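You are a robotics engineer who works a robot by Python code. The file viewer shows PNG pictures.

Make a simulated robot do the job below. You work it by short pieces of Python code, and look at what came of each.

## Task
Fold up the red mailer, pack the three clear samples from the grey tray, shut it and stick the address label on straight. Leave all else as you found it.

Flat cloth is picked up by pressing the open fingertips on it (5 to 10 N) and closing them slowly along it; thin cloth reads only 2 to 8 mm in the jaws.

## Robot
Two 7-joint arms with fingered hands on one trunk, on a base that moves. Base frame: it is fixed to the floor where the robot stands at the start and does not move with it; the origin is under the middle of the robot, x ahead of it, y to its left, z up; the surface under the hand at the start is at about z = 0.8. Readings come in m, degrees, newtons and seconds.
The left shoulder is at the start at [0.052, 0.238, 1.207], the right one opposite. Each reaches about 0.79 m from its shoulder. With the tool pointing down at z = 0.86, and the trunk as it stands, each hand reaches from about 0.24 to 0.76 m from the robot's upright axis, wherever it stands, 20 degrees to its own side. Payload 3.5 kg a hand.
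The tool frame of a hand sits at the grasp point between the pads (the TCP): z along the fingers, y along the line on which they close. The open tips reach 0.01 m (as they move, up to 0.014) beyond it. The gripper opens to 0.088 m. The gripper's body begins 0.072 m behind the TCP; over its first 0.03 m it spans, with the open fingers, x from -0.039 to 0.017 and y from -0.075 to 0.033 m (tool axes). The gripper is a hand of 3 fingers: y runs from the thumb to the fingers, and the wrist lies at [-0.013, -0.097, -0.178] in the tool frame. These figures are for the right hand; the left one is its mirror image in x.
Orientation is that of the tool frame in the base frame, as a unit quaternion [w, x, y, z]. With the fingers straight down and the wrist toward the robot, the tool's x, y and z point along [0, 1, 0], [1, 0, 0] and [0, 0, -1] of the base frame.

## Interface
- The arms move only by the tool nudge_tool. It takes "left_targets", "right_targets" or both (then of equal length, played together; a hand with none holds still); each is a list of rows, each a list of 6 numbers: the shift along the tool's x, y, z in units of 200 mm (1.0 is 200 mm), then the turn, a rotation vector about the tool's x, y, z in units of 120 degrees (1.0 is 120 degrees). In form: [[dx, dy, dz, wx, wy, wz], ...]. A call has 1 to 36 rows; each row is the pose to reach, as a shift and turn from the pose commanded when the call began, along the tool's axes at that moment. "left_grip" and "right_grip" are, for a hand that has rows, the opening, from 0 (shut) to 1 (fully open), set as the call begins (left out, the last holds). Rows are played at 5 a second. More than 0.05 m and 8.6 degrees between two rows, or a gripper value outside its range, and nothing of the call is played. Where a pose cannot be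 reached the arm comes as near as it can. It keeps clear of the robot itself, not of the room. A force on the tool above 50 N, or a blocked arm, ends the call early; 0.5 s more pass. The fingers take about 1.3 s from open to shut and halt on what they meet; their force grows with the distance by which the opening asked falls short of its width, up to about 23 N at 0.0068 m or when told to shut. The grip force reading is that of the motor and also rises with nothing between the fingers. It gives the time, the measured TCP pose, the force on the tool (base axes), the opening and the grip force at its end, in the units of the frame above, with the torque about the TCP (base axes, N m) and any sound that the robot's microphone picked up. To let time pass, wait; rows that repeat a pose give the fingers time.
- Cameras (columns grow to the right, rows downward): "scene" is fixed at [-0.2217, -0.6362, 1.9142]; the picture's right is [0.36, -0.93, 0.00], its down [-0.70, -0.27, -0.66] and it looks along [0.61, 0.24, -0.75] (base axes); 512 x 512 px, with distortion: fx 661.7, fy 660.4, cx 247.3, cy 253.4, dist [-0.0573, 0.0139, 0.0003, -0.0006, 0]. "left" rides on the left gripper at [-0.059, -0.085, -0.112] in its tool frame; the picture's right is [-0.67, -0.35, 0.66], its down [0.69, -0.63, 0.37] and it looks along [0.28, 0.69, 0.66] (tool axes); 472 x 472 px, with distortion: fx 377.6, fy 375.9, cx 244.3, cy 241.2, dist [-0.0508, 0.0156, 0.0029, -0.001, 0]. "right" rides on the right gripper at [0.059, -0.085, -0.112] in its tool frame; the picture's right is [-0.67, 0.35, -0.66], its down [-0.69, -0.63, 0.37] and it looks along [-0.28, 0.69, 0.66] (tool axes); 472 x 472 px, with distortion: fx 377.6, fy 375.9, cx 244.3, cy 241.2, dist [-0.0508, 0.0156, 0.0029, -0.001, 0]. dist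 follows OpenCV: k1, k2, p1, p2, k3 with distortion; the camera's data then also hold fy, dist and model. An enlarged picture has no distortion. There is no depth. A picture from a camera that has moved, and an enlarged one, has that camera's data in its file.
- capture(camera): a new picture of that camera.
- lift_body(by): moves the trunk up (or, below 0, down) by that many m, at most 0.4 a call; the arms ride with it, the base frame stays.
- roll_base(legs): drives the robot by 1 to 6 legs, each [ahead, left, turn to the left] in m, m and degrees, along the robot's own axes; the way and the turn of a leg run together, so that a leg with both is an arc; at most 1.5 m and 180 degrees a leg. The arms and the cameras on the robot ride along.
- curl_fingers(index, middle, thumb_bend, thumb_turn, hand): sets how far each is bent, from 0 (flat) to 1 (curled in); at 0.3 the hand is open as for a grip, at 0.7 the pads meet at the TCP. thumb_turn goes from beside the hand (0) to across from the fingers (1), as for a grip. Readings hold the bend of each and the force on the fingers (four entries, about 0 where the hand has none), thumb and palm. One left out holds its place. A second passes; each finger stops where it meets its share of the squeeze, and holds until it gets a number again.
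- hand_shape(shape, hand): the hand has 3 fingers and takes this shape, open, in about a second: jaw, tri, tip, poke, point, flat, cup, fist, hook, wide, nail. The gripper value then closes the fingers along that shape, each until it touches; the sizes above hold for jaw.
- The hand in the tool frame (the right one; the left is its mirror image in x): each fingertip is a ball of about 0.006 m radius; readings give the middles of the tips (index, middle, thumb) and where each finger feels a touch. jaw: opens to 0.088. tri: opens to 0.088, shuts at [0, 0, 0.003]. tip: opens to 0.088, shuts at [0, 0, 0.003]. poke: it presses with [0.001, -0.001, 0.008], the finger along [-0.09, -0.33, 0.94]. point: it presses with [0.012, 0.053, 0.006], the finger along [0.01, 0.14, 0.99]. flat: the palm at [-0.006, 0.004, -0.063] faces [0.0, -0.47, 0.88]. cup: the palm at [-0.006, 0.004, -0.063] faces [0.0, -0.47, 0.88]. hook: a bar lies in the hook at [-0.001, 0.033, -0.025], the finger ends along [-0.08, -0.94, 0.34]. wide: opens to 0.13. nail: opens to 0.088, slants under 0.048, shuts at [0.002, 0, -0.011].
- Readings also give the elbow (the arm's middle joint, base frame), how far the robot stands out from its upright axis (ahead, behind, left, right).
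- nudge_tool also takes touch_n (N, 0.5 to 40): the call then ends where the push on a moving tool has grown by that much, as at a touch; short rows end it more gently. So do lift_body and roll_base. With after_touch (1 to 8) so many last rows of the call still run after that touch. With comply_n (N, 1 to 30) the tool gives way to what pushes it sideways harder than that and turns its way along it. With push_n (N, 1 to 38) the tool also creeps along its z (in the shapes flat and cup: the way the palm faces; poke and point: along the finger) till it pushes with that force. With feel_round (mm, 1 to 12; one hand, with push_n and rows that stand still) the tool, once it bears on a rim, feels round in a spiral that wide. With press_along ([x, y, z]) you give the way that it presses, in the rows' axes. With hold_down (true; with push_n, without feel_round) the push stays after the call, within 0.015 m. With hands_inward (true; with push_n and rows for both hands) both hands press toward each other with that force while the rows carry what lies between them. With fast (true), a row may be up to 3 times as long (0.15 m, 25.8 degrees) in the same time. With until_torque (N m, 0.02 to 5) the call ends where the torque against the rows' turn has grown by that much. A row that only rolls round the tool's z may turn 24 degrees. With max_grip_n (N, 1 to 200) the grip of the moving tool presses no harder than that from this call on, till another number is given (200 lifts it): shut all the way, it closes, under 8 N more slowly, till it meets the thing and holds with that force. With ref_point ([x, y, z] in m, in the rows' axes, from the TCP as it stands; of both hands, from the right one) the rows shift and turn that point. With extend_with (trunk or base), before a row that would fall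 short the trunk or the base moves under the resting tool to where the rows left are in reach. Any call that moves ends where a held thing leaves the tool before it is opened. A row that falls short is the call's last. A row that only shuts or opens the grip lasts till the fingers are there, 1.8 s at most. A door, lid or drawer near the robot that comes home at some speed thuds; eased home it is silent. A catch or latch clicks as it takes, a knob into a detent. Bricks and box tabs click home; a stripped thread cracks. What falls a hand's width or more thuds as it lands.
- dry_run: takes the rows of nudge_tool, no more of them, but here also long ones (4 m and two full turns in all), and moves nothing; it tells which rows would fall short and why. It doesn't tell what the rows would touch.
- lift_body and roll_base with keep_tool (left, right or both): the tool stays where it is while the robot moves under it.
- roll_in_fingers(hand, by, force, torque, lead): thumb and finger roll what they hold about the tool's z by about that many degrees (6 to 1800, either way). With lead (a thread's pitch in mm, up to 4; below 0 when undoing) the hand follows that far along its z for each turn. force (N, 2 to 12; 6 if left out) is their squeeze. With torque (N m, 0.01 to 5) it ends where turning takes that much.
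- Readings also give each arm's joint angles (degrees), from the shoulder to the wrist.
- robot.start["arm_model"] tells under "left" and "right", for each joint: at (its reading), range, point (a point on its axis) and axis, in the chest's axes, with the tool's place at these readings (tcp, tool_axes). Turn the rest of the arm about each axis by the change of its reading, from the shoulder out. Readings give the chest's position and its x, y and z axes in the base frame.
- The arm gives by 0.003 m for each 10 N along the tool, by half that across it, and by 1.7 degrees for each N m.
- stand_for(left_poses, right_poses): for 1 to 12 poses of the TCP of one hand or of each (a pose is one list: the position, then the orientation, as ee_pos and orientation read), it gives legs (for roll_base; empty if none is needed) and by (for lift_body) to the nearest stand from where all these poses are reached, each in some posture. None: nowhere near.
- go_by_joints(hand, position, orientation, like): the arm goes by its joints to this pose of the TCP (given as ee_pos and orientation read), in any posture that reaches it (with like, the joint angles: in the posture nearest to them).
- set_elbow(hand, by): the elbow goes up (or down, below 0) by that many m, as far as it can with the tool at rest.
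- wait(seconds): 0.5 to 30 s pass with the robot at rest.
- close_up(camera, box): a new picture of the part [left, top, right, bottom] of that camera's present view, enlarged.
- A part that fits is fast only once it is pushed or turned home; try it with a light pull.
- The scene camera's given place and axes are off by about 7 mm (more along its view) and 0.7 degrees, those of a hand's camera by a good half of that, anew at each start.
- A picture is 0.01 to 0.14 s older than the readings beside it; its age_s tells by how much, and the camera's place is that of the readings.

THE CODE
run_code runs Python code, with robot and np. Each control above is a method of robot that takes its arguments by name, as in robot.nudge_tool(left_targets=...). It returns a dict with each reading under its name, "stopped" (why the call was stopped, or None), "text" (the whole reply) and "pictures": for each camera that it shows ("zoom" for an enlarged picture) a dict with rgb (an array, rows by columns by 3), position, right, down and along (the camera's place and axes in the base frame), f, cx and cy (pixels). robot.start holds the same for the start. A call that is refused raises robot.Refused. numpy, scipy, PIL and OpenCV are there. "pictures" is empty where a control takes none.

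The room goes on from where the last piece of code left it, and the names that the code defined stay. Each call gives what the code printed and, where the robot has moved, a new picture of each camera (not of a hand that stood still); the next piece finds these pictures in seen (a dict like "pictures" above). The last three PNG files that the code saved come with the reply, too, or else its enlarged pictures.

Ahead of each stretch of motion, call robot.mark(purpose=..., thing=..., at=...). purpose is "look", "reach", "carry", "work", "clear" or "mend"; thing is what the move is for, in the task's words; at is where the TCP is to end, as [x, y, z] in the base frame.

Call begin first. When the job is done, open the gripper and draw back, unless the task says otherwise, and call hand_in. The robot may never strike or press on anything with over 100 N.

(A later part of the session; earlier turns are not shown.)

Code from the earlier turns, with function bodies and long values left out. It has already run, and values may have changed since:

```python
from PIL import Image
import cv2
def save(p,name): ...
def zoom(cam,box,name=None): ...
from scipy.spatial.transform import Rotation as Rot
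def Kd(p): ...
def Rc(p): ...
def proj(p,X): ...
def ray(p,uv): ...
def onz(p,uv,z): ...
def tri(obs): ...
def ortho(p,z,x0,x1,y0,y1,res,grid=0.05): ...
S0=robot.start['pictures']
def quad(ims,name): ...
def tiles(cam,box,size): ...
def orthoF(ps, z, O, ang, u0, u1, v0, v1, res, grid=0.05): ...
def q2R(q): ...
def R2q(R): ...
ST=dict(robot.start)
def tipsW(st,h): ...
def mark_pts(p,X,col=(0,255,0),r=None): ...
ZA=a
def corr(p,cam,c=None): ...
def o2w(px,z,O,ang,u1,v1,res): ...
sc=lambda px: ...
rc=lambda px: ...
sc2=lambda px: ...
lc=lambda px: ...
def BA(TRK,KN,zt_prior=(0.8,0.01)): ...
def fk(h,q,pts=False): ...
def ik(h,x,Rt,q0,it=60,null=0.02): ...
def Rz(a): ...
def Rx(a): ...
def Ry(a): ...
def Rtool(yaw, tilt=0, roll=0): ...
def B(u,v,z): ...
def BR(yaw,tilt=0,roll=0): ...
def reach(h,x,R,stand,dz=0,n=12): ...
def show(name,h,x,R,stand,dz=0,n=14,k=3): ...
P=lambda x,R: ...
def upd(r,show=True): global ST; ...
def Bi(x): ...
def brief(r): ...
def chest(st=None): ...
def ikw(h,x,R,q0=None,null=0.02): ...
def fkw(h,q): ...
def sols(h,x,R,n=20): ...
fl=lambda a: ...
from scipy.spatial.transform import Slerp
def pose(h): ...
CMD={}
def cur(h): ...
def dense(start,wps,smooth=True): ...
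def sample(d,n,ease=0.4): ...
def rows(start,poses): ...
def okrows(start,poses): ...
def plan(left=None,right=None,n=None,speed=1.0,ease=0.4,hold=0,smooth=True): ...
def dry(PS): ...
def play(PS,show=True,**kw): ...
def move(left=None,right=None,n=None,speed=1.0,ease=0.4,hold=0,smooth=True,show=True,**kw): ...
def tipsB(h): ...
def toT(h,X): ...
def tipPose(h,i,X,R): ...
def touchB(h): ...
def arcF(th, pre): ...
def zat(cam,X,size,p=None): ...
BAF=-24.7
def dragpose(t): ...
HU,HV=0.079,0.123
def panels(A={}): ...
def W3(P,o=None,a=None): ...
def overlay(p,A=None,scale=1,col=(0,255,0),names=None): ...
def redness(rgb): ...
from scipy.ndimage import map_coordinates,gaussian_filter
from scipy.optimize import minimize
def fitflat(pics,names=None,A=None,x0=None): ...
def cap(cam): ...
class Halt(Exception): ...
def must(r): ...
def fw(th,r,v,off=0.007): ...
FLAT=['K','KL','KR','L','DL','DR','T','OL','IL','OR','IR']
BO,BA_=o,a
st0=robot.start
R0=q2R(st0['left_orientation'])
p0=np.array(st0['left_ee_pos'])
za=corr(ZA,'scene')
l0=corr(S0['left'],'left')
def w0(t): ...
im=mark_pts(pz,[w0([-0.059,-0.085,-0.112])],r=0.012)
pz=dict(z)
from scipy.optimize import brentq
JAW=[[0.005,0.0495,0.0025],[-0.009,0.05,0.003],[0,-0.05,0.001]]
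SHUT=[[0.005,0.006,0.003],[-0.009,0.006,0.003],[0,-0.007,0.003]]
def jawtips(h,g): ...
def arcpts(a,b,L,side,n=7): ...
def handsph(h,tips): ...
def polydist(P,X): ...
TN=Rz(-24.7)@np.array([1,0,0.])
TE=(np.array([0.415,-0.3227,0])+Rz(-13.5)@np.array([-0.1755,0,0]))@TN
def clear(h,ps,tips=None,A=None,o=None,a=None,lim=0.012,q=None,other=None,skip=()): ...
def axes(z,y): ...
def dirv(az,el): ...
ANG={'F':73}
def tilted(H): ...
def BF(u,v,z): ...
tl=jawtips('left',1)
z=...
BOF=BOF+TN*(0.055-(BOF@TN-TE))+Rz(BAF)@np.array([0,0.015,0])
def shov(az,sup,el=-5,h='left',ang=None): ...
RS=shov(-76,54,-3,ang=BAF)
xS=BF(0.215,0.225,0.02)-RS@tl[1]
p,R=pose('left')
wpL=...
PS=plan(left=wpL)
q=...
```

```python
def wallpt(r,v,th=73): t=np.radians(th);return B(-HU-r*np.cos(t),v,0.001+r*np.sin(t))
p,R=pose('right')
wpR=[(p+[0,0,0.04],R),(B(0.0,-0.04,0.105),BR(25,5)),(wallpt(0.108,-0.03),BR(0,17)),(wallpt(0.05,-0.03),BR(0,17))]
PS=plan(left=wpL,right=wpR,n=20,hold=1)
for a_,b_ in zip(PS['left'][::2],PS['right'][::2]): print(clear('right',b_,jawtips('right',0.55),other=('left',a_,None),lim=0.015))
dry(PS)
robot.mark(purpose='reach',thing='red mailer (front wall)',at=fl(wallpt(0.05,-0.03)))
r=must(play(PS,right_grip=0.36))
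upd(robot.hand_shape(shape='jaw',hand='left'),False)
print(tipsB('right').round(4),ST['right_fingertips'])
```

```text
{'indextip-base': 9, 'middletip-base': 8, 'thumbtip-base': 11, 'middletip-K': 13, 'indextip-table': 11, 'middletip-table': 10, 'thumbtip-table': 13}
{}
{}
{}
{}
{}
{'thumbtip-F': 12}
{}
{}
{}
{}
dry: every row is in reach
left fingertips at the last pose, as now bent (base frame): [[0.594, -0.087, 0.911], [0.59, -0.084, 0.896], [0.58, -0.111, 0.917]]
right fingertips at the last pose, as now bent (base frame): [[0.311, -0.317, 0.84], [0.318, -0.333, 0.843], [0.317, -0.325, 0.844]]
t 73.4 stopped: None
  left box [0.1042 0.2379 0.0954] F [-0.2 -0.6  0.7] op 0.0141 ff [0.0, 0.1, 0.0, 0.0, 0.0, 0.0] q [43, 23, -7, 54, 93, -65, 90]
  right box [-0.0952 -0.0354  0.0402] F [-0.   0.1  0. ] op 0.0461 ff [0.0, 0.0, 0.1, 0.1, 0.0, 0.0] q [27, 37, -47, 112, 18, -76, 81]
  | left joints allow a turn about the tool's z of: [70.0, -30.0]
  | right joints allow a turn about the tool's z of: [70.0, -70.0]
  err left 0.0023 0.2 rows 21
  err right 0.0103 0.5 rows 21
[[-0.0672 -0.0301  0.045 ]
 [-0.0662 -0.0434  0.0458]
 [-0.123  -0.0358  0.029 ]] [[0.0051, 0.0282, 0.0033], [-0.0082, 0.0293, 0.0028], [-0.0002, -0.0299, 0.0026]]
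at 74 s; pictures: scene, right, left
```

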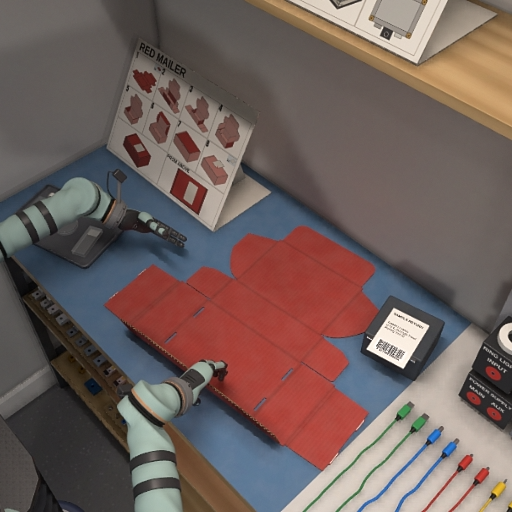

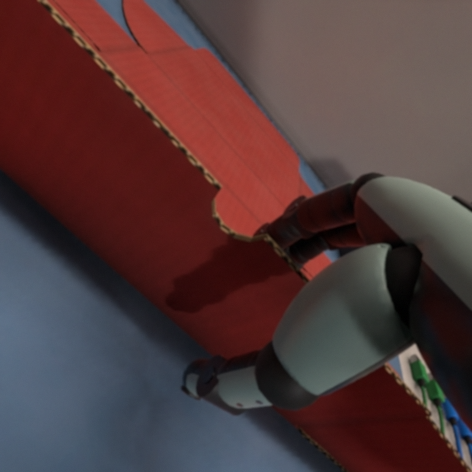

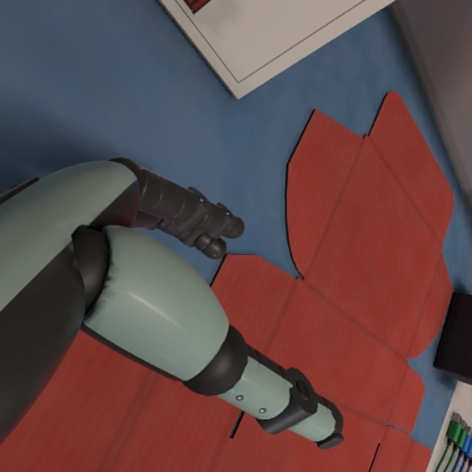

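```python
def cur(h):
    if h in CMD and np.linalg.norm(ST[h+'_ft_force'])>2.0: return CMD[h]
    return pose(h)
sN=cap('scene');o,a,f=fitflat([sN,cap('left')],names=FLAT);print(Bi(o),a-BA_,f);BO,BA_=o,a
robot.mark(purpose='reach',thing='red mailer (front wall)',at=fl(wallpt(0.043,-0.035)))
r=must(move(right=[(wallpt(0.043,-0.035),BR(0,17))],n=2,hold=3,right_grip=0.0,max_grip_n=15))
print(ST['right_fingertips'])
def grip(o,a,H,v=-0.035,r=0.043):
    s=np.degrees(np.arcsin(H/0.463));A=tilted(H);panels(A);F=panels.FR['F']
    X=F[1]+F[0]@np.array([v,r,0.]);return (W3(X,o,a)[0],Rtool(a,17-s))
print(Bi(grip(BO,BA_,0)[0]))
lat=Rz(BAF)@np.array([0,1,0.])
wp=[grip(BO+(BOF-BO)*t+lat*dl,BA_+(BAF-BA_)*ta,H) for t,ta,dl,H in[(0.02,0,0.002,0.015),(0.25,0.1,0.012,0.05),(0.65,0.5,0.012,0.09),(1,1,0,0.12)]]
PS=plan(right=wp,speed=0.35,hold=1);dry(PS)
robot.mark(purpose='carry',thing='red mailer (to the table edge, front raised)',at=fl(wp[-1][0]))
r=must(play(PS))
```

```text
[-0.00100135  0.0005522   0.        ] 0.33299861602567304 -126.33269232862527
t 76.0 stopped: None
  left box [0.1067 0.2368 0.0953] F [-0.2  0.9  0. ] op 0.0829 ff [0.0, 0.0, 0.1, 0.1, 0.0, 0.0] q [43, 23, -7, 53, 93, -65, 90]
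  right box [-0.0907 -0.0343  0.0418] F [-0.2  0.7 -0.3] op 0.0132 ff [0.0, 0.1, 0.0, 0.0, 0.0, 0.0] q [28, 37, -46, 111, 18, -76, 81]
  | left_mean force: [-0.15, -0.12, 0.3]
  | right_mean force: [-0.18, -0.11, 0.0]
  | right joints allow a turn about the tool's z of: [70.0, -70.0]
  err right 0.0012 0.4 rows 5
[[0.005, 0.0126, 0.003], [-0.0095, 0.0107, 0.0022], [0.0008, -0.0136, 0.0036]]
[-0.09157198 -0.035       0.0421211 ]
dry: every row is in reach
right fingertips at the last pose, as now bent (base frame): [[0.249, -0.241, 0.963], [0.241, -0.253, 0.963], [0.226, -0.236, 0.962]]
t 79.3 stopped: None
  left box [0.1069 0.2371 0.0952] F [0.8 0.1 0. ] op 0.0829 ff [0.0, 0.1, 0.1, 0.0, 0.1, 0.1] q [43, 23, -7, 53, 93, -65, 90]
  right box [-0.1948  0.0192  0.1638] F [-0.7 -0.1 -0.3] op 0.0 ff [8.1, 5.6, 0.1, 0.1, 14.1, 0.0] q [26, 10, -31, 135, 62, -156, 104]
  | right_touch: [[0.0061, 0.0009, 0.0032], [-0.0088, 0.0006, 0.0038], [0.0, -0.0017, 0.0019]]
  | right joints allow a turn about the tool's z of: [20.0, -330.0]
  err right 0.002 0.5 rows 14
at 79 s; pictures: scene, right
```

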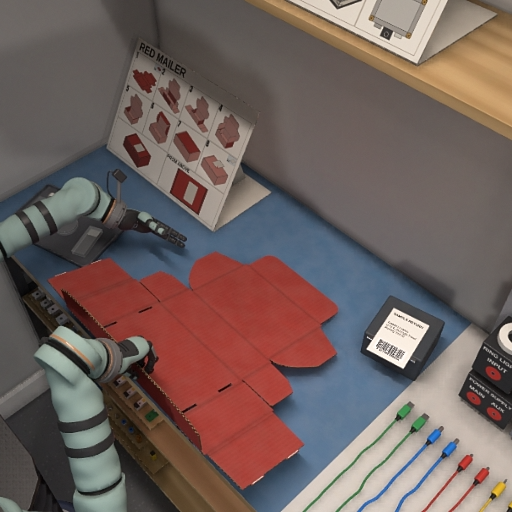

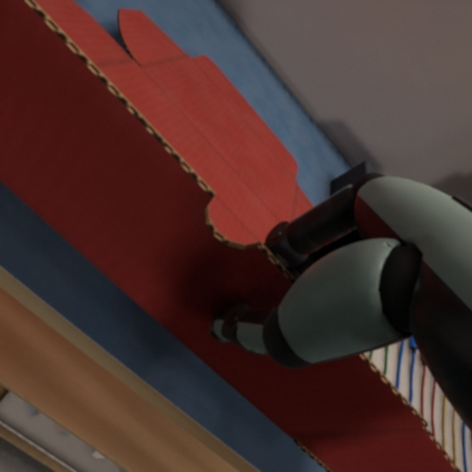

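```python
def _outline():
    from matplotlib.path import Path
    PP=panels({});FR=dict(panels.FR);paths=[Path(P[:,:2]) for P in PP.values()];out={}
    for n,P in PP.items():
        P=np.vstack([P,P[:1]]);L_=[]
        for i in range(len(P)-1):
            d=P[i+1]-P[i];L=np.linalg.norm(d)
            if L<0.012: continue
            nn=np.array([d[1],-d[0],0])/L
            for t in np.arange(0.004,L-0.003,0.005):
                c=P[i]+d*t/L;me=Path(P[:-1,:2])
                s=-1 if me.contains_point((c+0.002*nn)[:2]) else 1
                if not any(pa.contains_point((c+s*0.001*nn)[:2]) for pa in paths) or (n in('FL','FR','KL','KR','OL','OR') and abs(nn[0])>0.9):
                    R,t0=FR[n];L_.append(np.r_[R.T@(c-t0),R.T@(s*nn)])
        if L_: out[n]=np.array(L_)
    return out
OUT=_outline()
def fit3(pics,keys=(),names=None,A=None,o=None,a=None,ws=(0.016,0.007,0.003),pose_free=True,wnr=0.4):
    A=dict(ANG if A is None else A);o=BO if o is None else o;a=BA_ if a is None else a
    sc_={k:(1 if k=='dz' else 1/0.0015) for k in keys}
    x=np.array([o[0],o[1],a*0.003]+[A.get(k,0)/sc_[k] for k in keys]);x00=x.copy()
    M=[]
    for p in pics:
        red,blue=redness(p['rgb']);M.append(blue+wnr*(1-red)*(1-blue)-red)
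    def un(x):
        if not pose_free: x=np.r_[x00[:3],x[3:]]
        return np.array([x[0],x[1],o[2]]),x[2]/0.003,{**A,**{k:x[3+i]*sc_[k] for i,k in enumerate(keys)}}
    for w in ws:
        ts=np.linspace(-w,w,9);sg=np.sign(ts)
        Q={n:(v[:,None,:3]+ts[None,:,None]*v[:,None,3:]).reshape(-1,3) for n,v in OUT.items() if names is None or n in names}
        def cost(x):
            oo,aa,AA=un(x);panels(AA);X=W3(np.vstack([q@panels.FR[n][0].T+panels.FR[n][1] for n,q in Q.items()]),oo,aa);c=0
            for p,m in zip(pics,M):
                uv=proj(p,X);v=map_coordinates(m,[uv[:,1],uv[:,0]],order=1,cval=0).reshape(-1,len(ts))
                inside=((uv>0)&(uv<m.shape[0]-1)).all(1).reshape(-1,len(ts)).all(1)
                c-=(np.maximum((v*sg).mean(1),0)*inside).sum()
            return c
        for rep in range(2):
            s=minimize(cost,x,method='Nelder-Mead',options=dict(initial_simplex=np.vstack([x,x+np.eye(len(x))*w/2*(1-2*rep)]),xatol=2e-4,fatol=0.1,maxfev=500));x=s.x
    oo,aa,AA=un(x);print('fit d',(Rz(a).T@(oo-o)).round(4),'ang',round(aa,2),{k:round(AA[k],4 if k=='dz' else 1) for k in keys},round(s.fun,1))
    return oo,aa,AA
BO,BA_=BOF.copy(),BAF
zs=corr(zoom('scene',[30,220,350,500]),'scene');lN=cap('left');rN=cap('right')
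o,a,A=fit3([zs,lN],keys=('pitch','dz','roll','K'),names=FLAT,A=tilted(0.12))
BO,BA_=o,a;ATILT=A
Image.fromarray(overlay(zs,A,2)).save('o1.png');quad([overlay(lN,A),overlay(rN,A)],'o2.png')
print(BO@TN-TE,tipsB('left'),panels(A)['DL'].round(3))
```

```text
fit d [-0.0026 -0.0005  0.    ] ang -25.16 {'pitch': np.float64(17.2), 'dz': np.float64(0.0921), 'roll': np.float64(0.4), 'K': np.float64(3.2)} -231.1
0.05235724712125667 [[0.22808439 0.22915564 0.0576087 ]
 [0.21584256 0.22594197 0.04949266]
 [0.16726517 0.2102404  0.13543188]] [[0.154 0.113 0.051]
 [0.156 0.122 0.051]
 [0.161 0.134 0.05 ]
 [0.171 0.148 0.047]
 [0.191 0.164 0.042]
 [0.217 0.181 0.036]
 [0.272 0.181 0.022]
 [0.295 0.113 0.016]]
at 79 s; pictures: o1.png, o2.png
```

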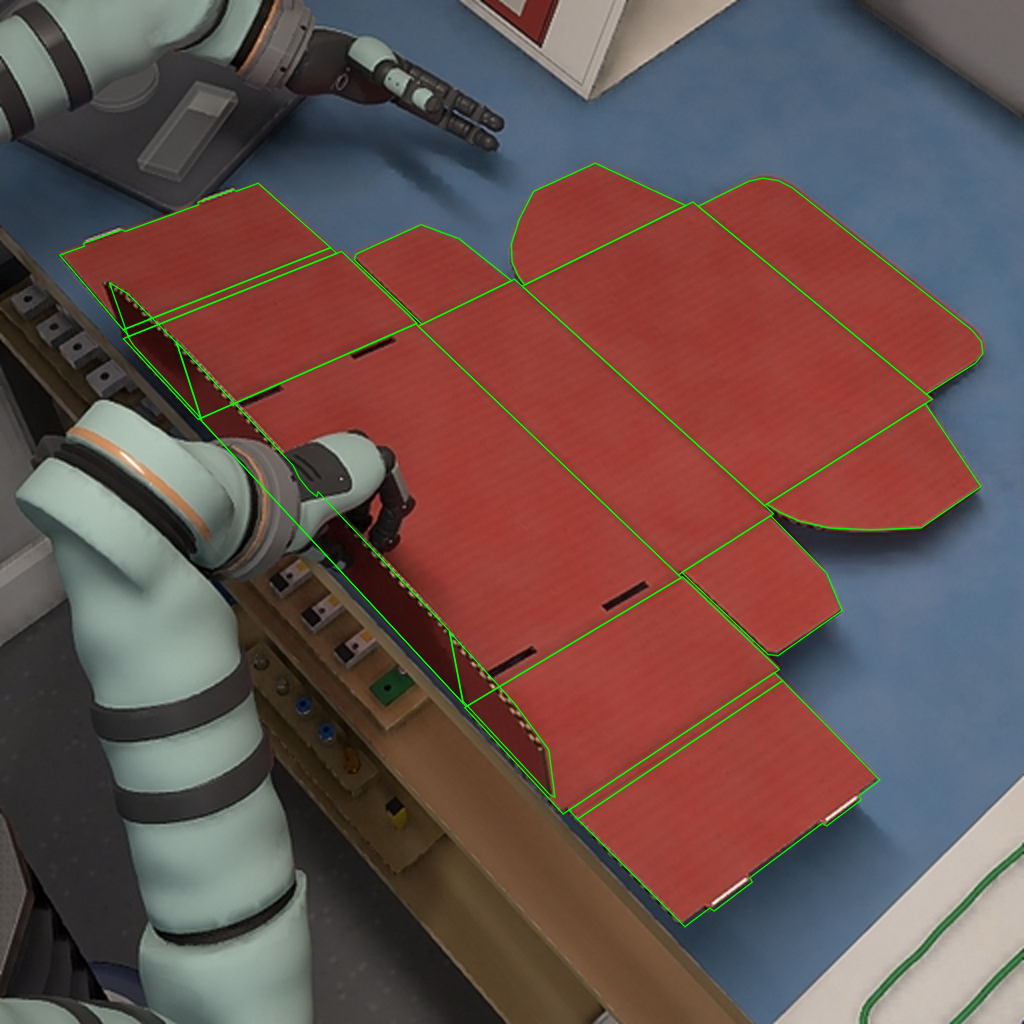

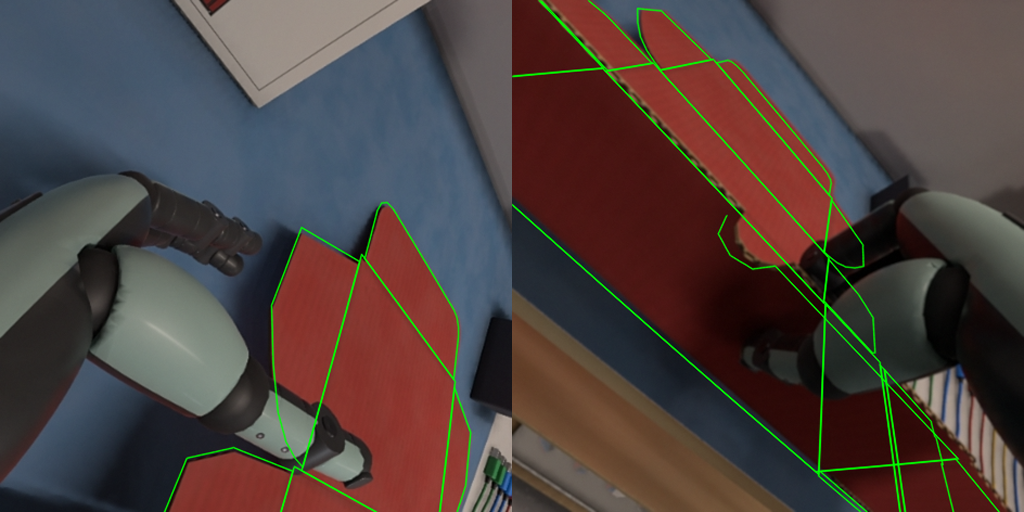

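```python
tl=np.array(ST['left_fingertips']);print(tl)
RS=shov(-77,55,-3)
def LP(X,R,i=1): return (np.array(X)-R@tl[i],R)
wp=[LP(B(0.212,0.21,0.016),RS),LP(B(0.218,0.18,0.0105),RS),LP(B(0.224,0.14,0.0105),RS)]
PS=plan(left=wp,speed=0.4,hold=1)
for ps in PS['left'][1::2]: print(clear('left',ps,A=ATILT,lim=0.008))
r=dry(PS)
robot.mark(purpose='reach',thing='red mailer (under the lid)',at=fl(wp[-1][0]))
r=must(play(PS,left_grip=1.0));print(tipsB('left').round(4))
wp=[(B(-0.083,-0.035,0.10),BR(0,9)),(B(-0.094,-0.035,0.0385),BR(0,21))]
robot.mark(purpose='carry',thing='red mailer (lower the front)',at=fl(wp[-1][0]))
r=must(move(right=wp,speed=0.35,hold=1))
```

```text
[[-0.006   0.0508  0.002 ]
 [ 0.009   0.0499  0.0025]
 [-0.0004 -0.0496  0.0007]]
{}
{'middletip-table': 5}
{'index-DL': 4, 'indextip-DL': 5, 'middletip-table': 4}
{'index-DL': 0, 'indextip-DL': 5, 'middle-DL': 7, 'middletip-table': 4}
dry: every row is in reach
left fingertips at the last pose, as now bent (base frame): [[0.595, -0.212, 0.82], [0.584, -0.21, 0.812], [0.534, -0.202, 0.899]]
t 81.4 stopped: None
  left box [0.2034 0.1372 0.0549] F [0.7 0.2 0.1] op 0.0807 ff [0.1, 0.0, 0.0, 0.0, 0.0, 0.1] q [50, 13, -8, 38, 89, -56, 80]
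  right box [-0.0766 -0.0345  0.1637] F [-0.1 -0.4 -0.7] op 0.0 ff [9.0, 5.0, 0.1, 0.1, 14.0, 0.0] q [26, 10, -31, 135, 62, -156, 104]
  | right_touch: [[0.0059, 0.0004, 0.003], [-0.0084, 0.0017, 0.0034], [0.0001, -0.0017, 0.0015]]
  | left joints allow a turn about the tool's z of: [40.0, -10.0]
  err left 0.0026 0.1 rows 8
[[0.2344 0.1446 0.0172]
 [0.2243 0.1405 0.0094]
 [0.1766 0.1281 0.0957]]
t 83.8 stopped: None
  left box [0.2033 0.137  0.0549] F [ 0.7 -0.2  0.2] op 0.0807 ff [0.4, 0.0, 0.0, 0.0, 0.0, 0.0] q [50, 13, -8, 38, 89, -56, 80]
  right box [-0.0941 -0.0363  0.0407] F [-0.7 -0.2  0. ] op 0.0 ff [7.7, 5.9, 0.0, 0.0, 13.8, 0.0] q [24, 35, -68, 127, 7, -108, 113]
  | left_touch: [[-0.0084, 0.0428, -0.0056], -, -]
  | right_touch: [[0.0032, 0.001, 0.003], [-0.0096, -0.0011, 0.0035], [0.0, -0.0024, 0.0021]]
  | right joints allow a turn about the tool's z of: [60.0, -200.0]
  err right 0.0026 0.4 rows 11
at 84 s; pictures: scene, right, left
```

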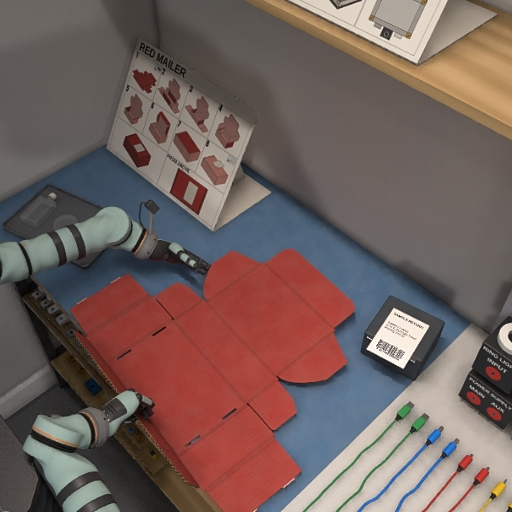

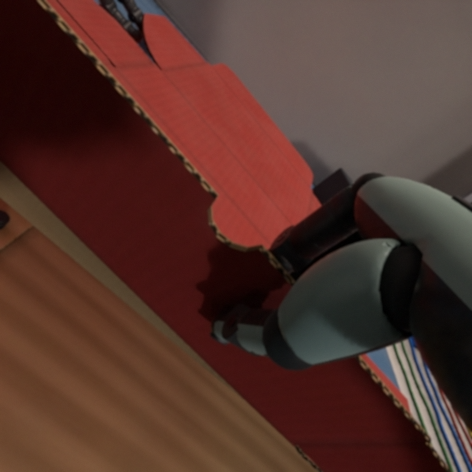

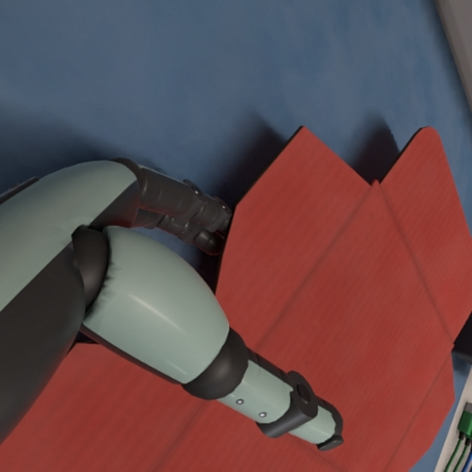

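```python
robot.mark(purpose='reach',thing='red mailer (hold the base down)',at=fl(B(0.02,-0.01,0.011)))
p,R=pose('right')
r=must(move(right=[(p,R),(B(-0.098,-0.036,0.055),R),(B(-0.108,-0.036,0.098),BR(0,18))],n=7,ease=0.8,right_grip=0.25,show=False))
r=must(move(right=[(B(-0.06,-0.025,0.105),BR(20,10)),(B(0.01,-0.012,0.055),BR(44,2)),(B(0.02,-0.01,0.024),BR(50))],n=11,right_grip=0.0,hold=1))
zs=corr(zoom('scene',[40,220,360,512]),'scene');lN=cap('left')
o,a,A=fit3([zs,lN],keys=('pitch','dz','K'),names=FLAT,A={**ANG,'pitch':-5,'dz':0.005})
print(o@TN-TE)
Image.fromarray(overlay(zs,A,2)).save('o1.png')
```

```text
t 89.0 stopped: None
  left box [0.2034 0.1371 0.0548] F [ 1.  -0.1  0.2] op 0.0798 ff [0.5, 0.1, 0.0, 0.0, 0.0, 0.0] q [50, 13, -8, 38, 89, -56, 80]
  right box [ 0.0174 -0.0119  0.0235] F [-0.2 -0.7  0.2] op 0.0 ff [0.0, 0.0, 0.1, 0.0, 0.0, 0.1] q [51, 42, -64, 97, 63, -54, 32]
  | left_touch: [[-0.0076, 0.0347, -0.002], -, -]
  | right joints allow a turn about the tool's z of: [120.0, -240.0]
  err right 0.0032 0.3 rows 12
fit d [-0.0041 -0.0132  0.    ] ang -29.89 {'pitch': np.float64(-4.7), 'dz': np.float64(0.0107), 'K': np.float64(0.8)} -174.6
0.048179447054497115
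at 89 s; pictures: scene, right, o1.png
```

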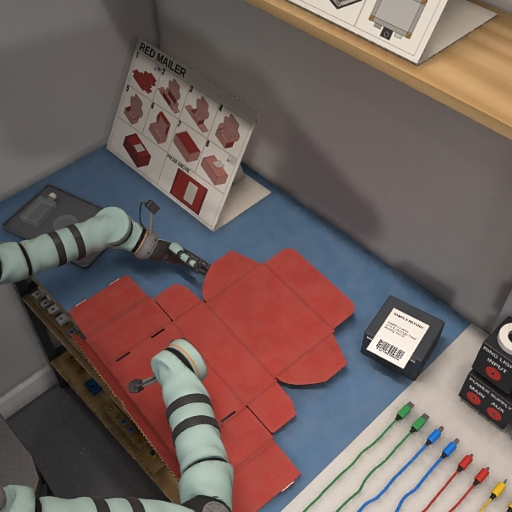

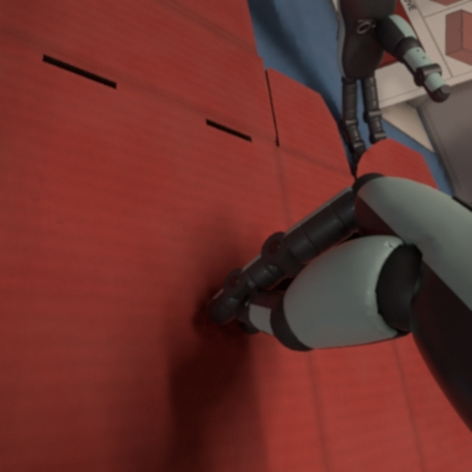

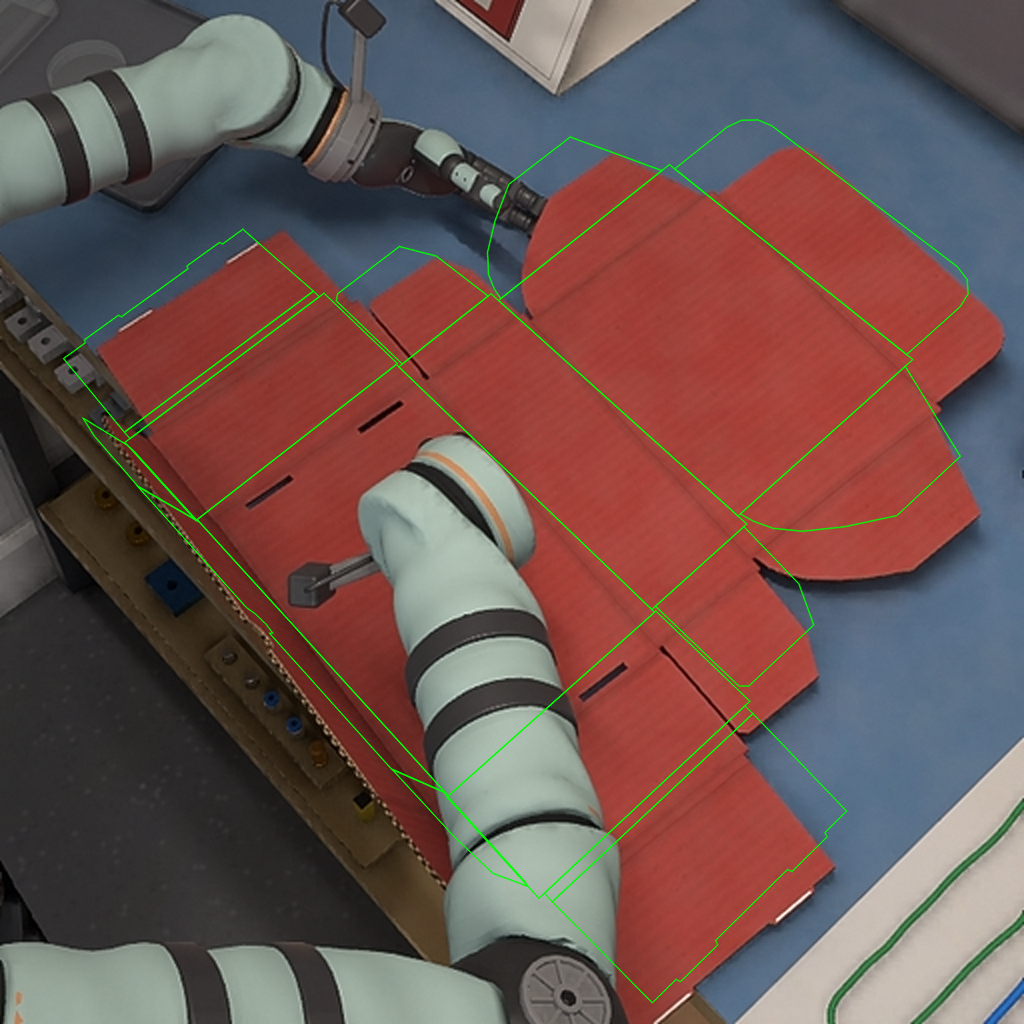

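```python
o,a,A=fit3([zs,lN],keys=('pitch','dz','K','roll'),names=FLAT,A={**ANG,'pitch':-4,'dz':0.004},o=B(0,-0.02,0),a=BA_-6,ws=(0.025,0.012,0.006,0.003))
print(o@TN-TE);BO,BA_=o,a;ATILT=A
Image.fromarray(overlay(zs,A,2)).save('o1.png');quad([overlay(lN,A),zat('right',B(0.23,0.18,0.02),120)],'o2.png')
print(tipsB('left').round(4),tipsB('right').round(4),panels(A)['DL'].round(3))
```

```text
fit d [-0.0035  0.0066  0.    ] ang -29.55 {'pitch': np.float64(-4.5), 'dz': np.float64(0.0057), 'K': np.float64(1.8), 'roll': np.float64(1.5)} -197.9
0.04948570180683465
[[0.2207 0.1712 0.0245]
 [0.2148 0.1703 0.0093]
 [0.1681 0.1543 0.0955]] [[0.0153 0.0037 0.0213]
 [0.031  0.0007 0.0208]
 [0.0256 0.007  0.0241]] [[0.159 0.113 0.025]
 [0.161 0.122 0.025]
 [0.165 0.134 0.026]
 [0.176 0.148 0.028]
 [0.196 0.164 0.03 ]
 [0.223 0.181 0.034]
 [0.279 0.181 0.04 ]
 [0.303 0.113 0.041]]
at 91 s; pictures: o1.png, o2.png
```

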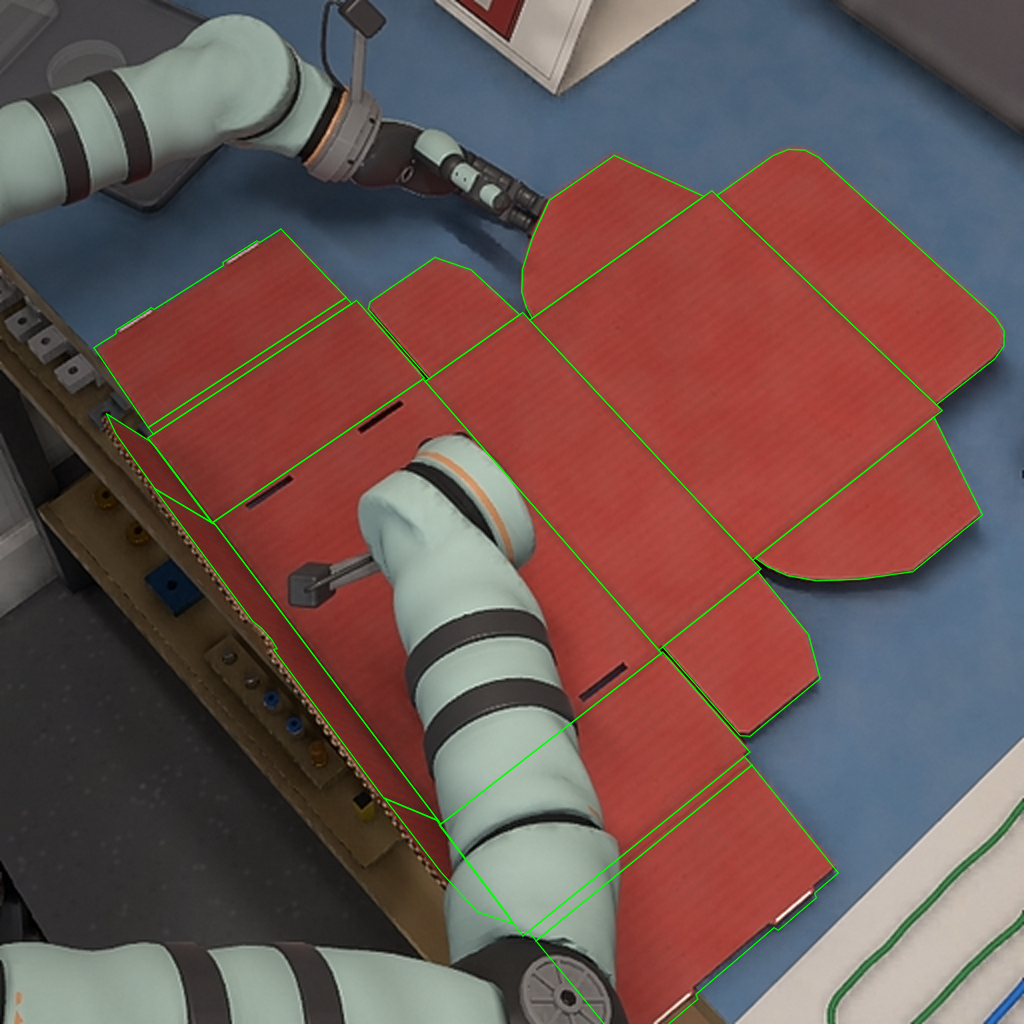

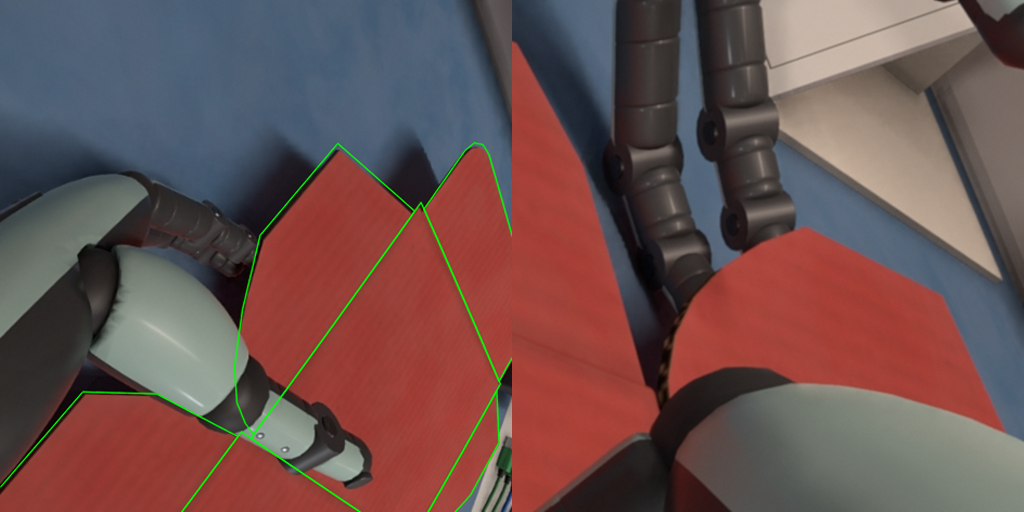

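```python
robot.mark(purpose='work',thing='red mailer (hold the base down)',at=fl(pose('right')[0]-[0,0,0.012]))
r=must(move(right=[cur('right')],n=8,push_n=16,hold_down=True))
print(tipsB('left').round(4),ST['left_fingertips'],ST['left_bend'])
zs=corr(zoom('scene',[40,220,360,512]),'scene');lN=cap('left')
o,a,A=fit3([zs,lN],keys=('K',),names=FLAT,A={**ANG,'K':10});BO,BA_=o,a;ANG=A
quad([overlay(lN,A),zat('right',B(0.23,0.18,0.02),120)],'o2.png')
print(o@TN-TE,tipsB('left').round(4),panels(A)['DL'].round(3))
```

```text
t 93.6 stopped: None
  left box [0.1938 0.1659 0.0549] F [ 0.6 -1.1 -1.6] op 0.0803 ff [1.3, 0.0, 0.1, 0.0, 0.0, 0.1] q [50, 13, -8, 38, 89, -56, 80]
  right box [0.0233 0.0067 0.0095] F [ 2.7  0.9 13.8] op 0.0 ff [0.0, 21.2, 0.1, 0.0, 0.1, 0.0] q [50, 40, -65, 95, 62, -52, 31]
  | left_mean force: [-0.15, 0.21, -1.24]
  | left_touch: [[-0.0071, 0.0367, 0.0012], -, -]
  | right_mean force: [1.85, -0.69, 10.19]
  | right_touch: [-, [-0.0066, 0.0012, 0.0046], -]
  | right joints allow a turn about the tool's z of: [120.0, -110.0]
  err right 0.0149 0.2 rows 8
[[0.2216 0.1719 0.0228]
 [0.2143 0.1707 0.0093]
 [0.1679 0.1547 0.0957]] [[-0.005, 0.0424, 0.0044], [0.0087, 0.0493, 0.004], [-0.0004, -0.0496, 0.0007]] [0.37, 0.3, 0.34, 0.97]
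fit d [-0.0005 -0.0001  0.    ] ang -29.76 {'K': np.float64(8.2)} -182.4
0.048964571683784375 [[0.2215 0.1728 0.0228]
 [0.2142 0.1716 0.0093]
 [0.1679 0.1554 0.0957]] [[0.159 0.113 0.012]
 [0.161 0.122 0.013]
 [0.166 0.134 0.013]
 [0.177 0.148 0.015]
 [0.196 0.164 0.018]
 [0.223 0.181 0.022]
 [0.279 0.181 0.03 ]
 [0.303 0.113 0.033]]
at 96 s; pictures: scene, right, o2.png
```

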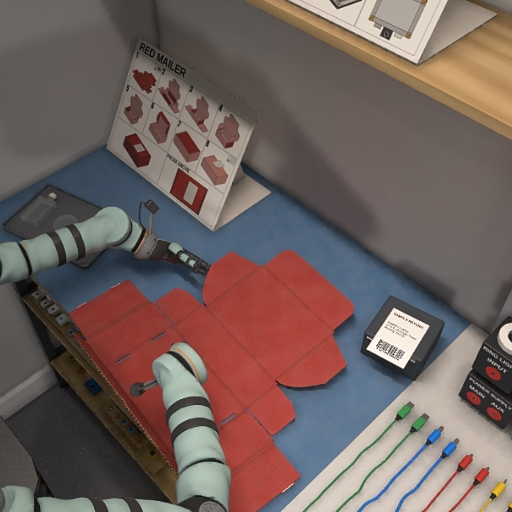

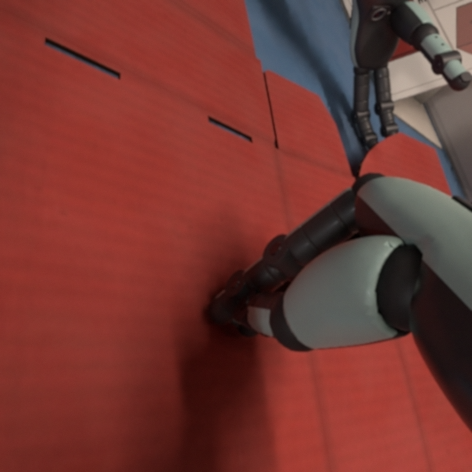

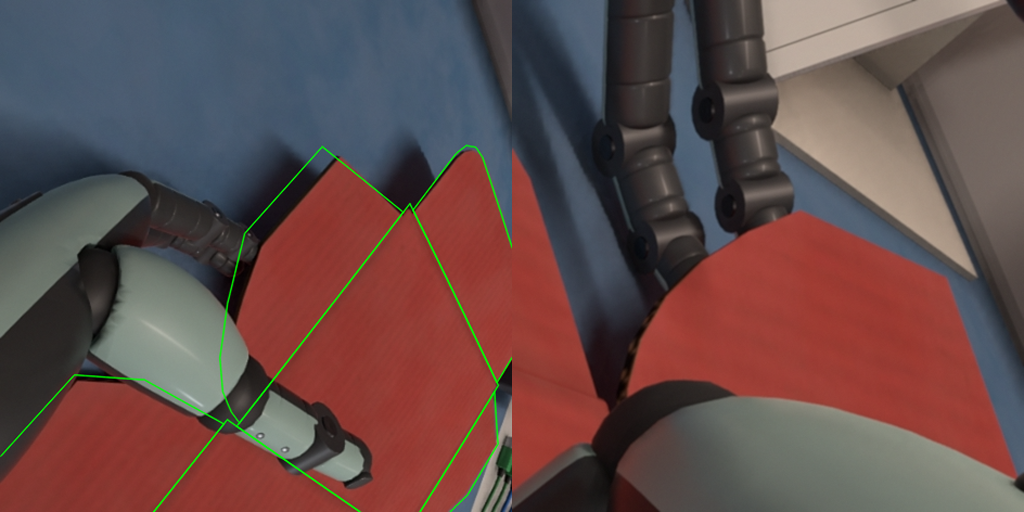

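```python
tl=np.array(ST['left_fingertips'])
def kpose(th,r,v,thh,kn,kd,off=0.007):
    t=np.radians(th);d=np.array([np.cos(t),0,np.sin(t)]);n=np.array([-np.sin(t),0,np.cos(t)])
    X=B(*(np.array([HU,v,0.001])+r*d-off*n))
    z=np.array([0,-1.,0])+kn*n+kd*d;th_=np.radians(thh)
    R=Rz(BA_)@axes(z,[np.sin(th_),0,-np.cos(th_)])
    return (X-R@tl[0],R)
PA=[(13,0.150,0.152,36,0.02,0.29),(19,0.160,0.136,39,0.10,0.27),(30,0.170,0.134,46,0.15,0.25),(45,0.19,0.132,56,0.2,0.25),(60,0.222,0.118,66,0.22,0.25),(76,0.25,0.085,78,0.25,0.25),(98,0.26,0.072,95,0.25,0.25)]
q=np.array(ST['left_joint angles'])
for w in PA:
    ps=kpose(*w);q,e=ikw('left',*ps,q);A={**ANG,'K':w[0]}
    print(w[0],q.round(),round(e,3),clear('left',ps,A=A,q=q,other=('right',pose('right'),None),lim=0.01),clear('right',pose('right'),A=A,lim=0.02,skip=('indextip','middletip','thumbtip')))
PS=plan(left=[kpose(*w) for w in PA],speed=0.5);print(len(PS['left']));dry(PS);
```

```text
13 [ 61.   9.   5.  11. 101. -58.  56.] 0.001 {'index-DL': 1, 'indextip-DL': 0, 'middle-DL': 5, 'middletip-DL': 9, 'middletip-table': 8} {'index-base': 15, 'middle-base': 16, 'thumb-base': 15, 'index-table': 17, 'middle-table': 19, 'thumb-table': 17}
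19 [ 65.   8.  16.   4. 101. -62.  47.] 0.013 {'index-DL': -1, 'indextip-DL': 0, 'middle-DL': 1, 'middletip-DL': 9} {'index-base': 15, 'middle-base': 16, 'thumb-base': 15, 'index-table': 17, 'middle-table': 19, 'thumb-table': 17}
30 [ 65.   9.  27.   5.  98. -68.  40.] 0.006 {'index-DL': 1, 'indextip-DL': 0, 'middle-DL': 1, 'middletip-DL': 9} {'index-base': 15, 'middle-base': 16, 'thumb-base': 15, 'index-table': 17, 'middle-table': 19, 'thumb-table': 17}
45 [ 66.  10.  35.   4. 101. -77.  32.] 0.003 {'index-DL': 2, 'indextip-DL': 0, 'middle-DL': 1, 'middletip-DL': 8} {'index-base': 15, 'middle-base': 16, 'thumb-base': 15, 'index-table': 17, 'middle-table': 19, 'thumb-table': 17}
60 [ 68.  10.  39.   4. 105. -87.  27.] 0.023 {'indextip-L': 2, 'middletip-L': 8, 'index-DL': -1, 'indextip-DL': 0, 'middle-DL': 0, 'middletip-DL': 7, 'palm-DL': -3, 'indextip-T': 10} {'index-base': 15, 'middle-base': 16, 'thumb-base': 15, 'index-table': 17, 'middle-table': 19, 'thumb-table': 17}
76 [ 70.   7.  41.   4. 113. -99.  19.] 0.052 {'index-L': 8, 'middle-L': 3, 'middletip-L': 6, 'index-DL': 9, 'middle-DL': 0, 'palm-DL': -12, 'index-T': 5, 'indextip-T': 0, 'middle-T': 6, 'middletip-T': 6} {'index-base': 15, 'middle-base': 16, 'thumb-base': 15, 'index-table': 17, 'middle-table': 19, 'thumb-table': 17}
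98 [  66.    4.   41.    4.  127. -120.   10.] 0.097 {'middle-L': 0, 'middletip-L': 9, 'middle-DL': 2, 'palm-DL': -4, 'index-T': 5, 'indextip-T': 0, 'middle-T': 1, 'middletip-T': 5} {'index-base': 15, 'middle-base': 16, 'thumb-base': 15, 'middle-K': 10, 'palm-K': 11, 'middle-L': 10, 'palm-L': 10, 'index-table': 17, 'middle-table': 19, 'thumb-table': 17}
22
dry: left hand would fall short: row 4, 5, 6, 7, 8 (row 4: the arm is stretched; short by 0.01 m and 3.0 degrees; another posture of the arm reaches the last pose; with extend_with the robot looks for a place from which the rows are in reach)
left fingertips at the last pose, as now bent (base frame): [[0.391, -0.212, 1.061], [0.397, -0.222, 1.049], [0.328, -0.149, 1.042]]
at 98 s; pictures: scene
```

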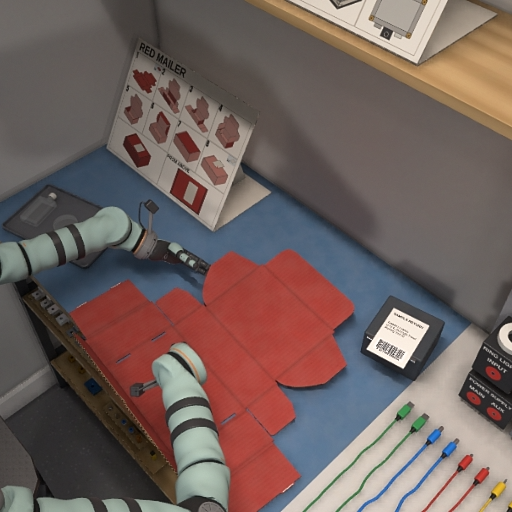

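```python
PA=[(13,0.150,0.152,37,0.03,0.42),(19,0.158,0.137,42,0.08,0.47),(30,0.168,0.135,52,0.10,0.45),(45,0.185,0.135,63,0.10,0.35),(60,0.222,0.128,74,0.08,0.1),(76,0.255,0.092,85,0.08,-0.1),(98,0.26,0.072,95,0.12,-0.15)]
q=np.array(ST['left_joint angles'])
for w in PA:
    ps=kpose(*w);q,e=ikw('left',*ps,q);A={**ANG,'K':w[0]}
    print(w[0],q.round(),round(e,3),clear('left',ps,A=A,q=q,other=('right',pose('right'),None),lim=0.008))
PS=plan(left=[kpose(*w) for w in PA],speed=0.5);print(len(PS['left']));dry(PS);
```

```text
13 [ 50.   8.  -2.  33.  96. -51.  70.] 0.0 {'index-DL': 1, 'indextip-DL': 0, 'middle-DL': 5}
19 [ 48.   6.   1.  35.  99. -48.  62.] 0.0 {'index-DL': -2, 'indextip-DL': 0, 'middle-DL': 0}
30 [ 46.   4.   6.  40. 105. -51.  50.] 0.0 {'index-DL': -2, 'indextip-DL': 0, 'middle-DL': 0}
45 [ 43.   4.   8.  47. 110. -59.  43.] 0.0 {'index-DL': -2, 'indextip-DL': 0, 'middle-DL': -2}
60 [ 43.   9.   4.  59. 108. -67.  45.] 0.0 {'index-DL': 2, 'indextip-DL': 0, 'middle-DL': -4, 'middletip-DL': 8}
76 [ 39.  11.  -3.  81.  98. -67.  53.] 0.0 {'middle-L': 8, 'index-T': 3, 'indextip-T': 0, 'middle-T': 5, 'middletip-T': 7}
98 [ 24.  11.  -8. 107.  90. -66.  55.] 0.0 {'index-T': 0, 'indextip-T': 0, 'middle-T': -3, 'middletip-T': 4}
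27
dry: every row is in reach
left fingertips at the last pose, as now bent (base frame): [[0.392, -0.213, 1.06], [0.4, -0.216, 1.048], [0.32, -0.156, 1.05]]
at 100 s; pictures: scene
```

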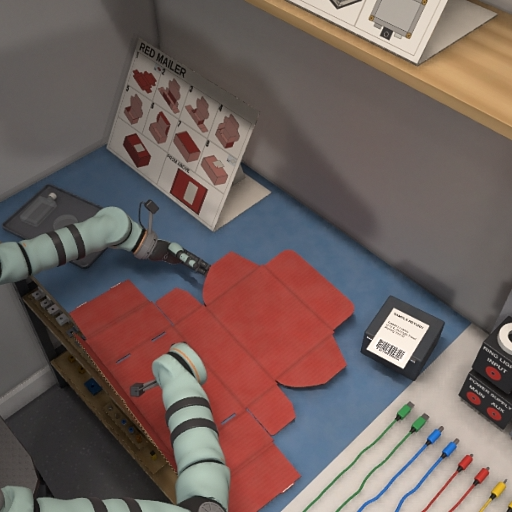

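```python
robot.mark(purpose='work',thing='red mailer (fold the back wall up)',at=fl(kpose(*PA[-1])[0]))
r=must(move(left=[kpose(*w) for w in PA[:4]],speed=0.4,hold=2))
def look(box=[40,200,360,512],keys=('K',),names=None,cams=('left',),A=None,**kw):
    global BO,BA_,ANG,zs,lN,rN
    zs=corr(zoom('scene',box),'scene');lN=cap('left');rN=cap('right')
    pics=[zs]+[lN if c=='left' else rN for c in cams]
    BO,BA_,ANG=fit3(pics,keys=keys,names=names,A={**ANG,**(A or {})},**kw)
    Image.fromarray(overlay(zs,ANG,2)).save('o1.png');quad([overlay(lN),overlay(rN)],'o2.png');print('edge',round(BO@TN-TE,4))
look(keys=('K','L','DL'),names=FLAT,A={'K':40,'L':3,'DL':5})
print(tipsB('left').round(4))
```

```text
t 104.0 stopped: None
  left box [0.1737 0.1379 0.1423] F [ 0.8 -0.2 -1.1] op 0.0798 ff [1.7, 0.0, 0.0, 0.1, 0.0, 0.1] q [42, 4, 8, 49, 109, -59, 44]
  right box [0.0231 0.0063 0.0083] F [-0.8 -0.6 16. ] op 0.0 ff [0.0, 0.0, 0.0, 0.0, 0.0, 0.1] q [50, 40, -65, 94, 62, -52, 31]
  | left_mean force: [1.16, -0.4, -1.46]
  | left_touch: [[-0.0059, 0.0365, 0.0049], -, -]
  | right_mean force: [-0.76, 0.29, 17.27]
  | left joints allow a turn about the tool's z of: [30.0, -50.0]
  err left 0.0019 0.3 rows 17
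fit d [-0.0007  0.0003  0.    ] ang -29.79 {'K': np.float64(38.1), 'L': np.float64(9.7), 'DL': np.float64(11.8)} -207.1
edge 0.0483
[[0.2148 0.1359 0.1282]
 [0.215  0.1317 0.1135]
 [0.1306 0.1365 0.1657]]
at 104 s; pictures: scene, left, o1.png, o2.png
```

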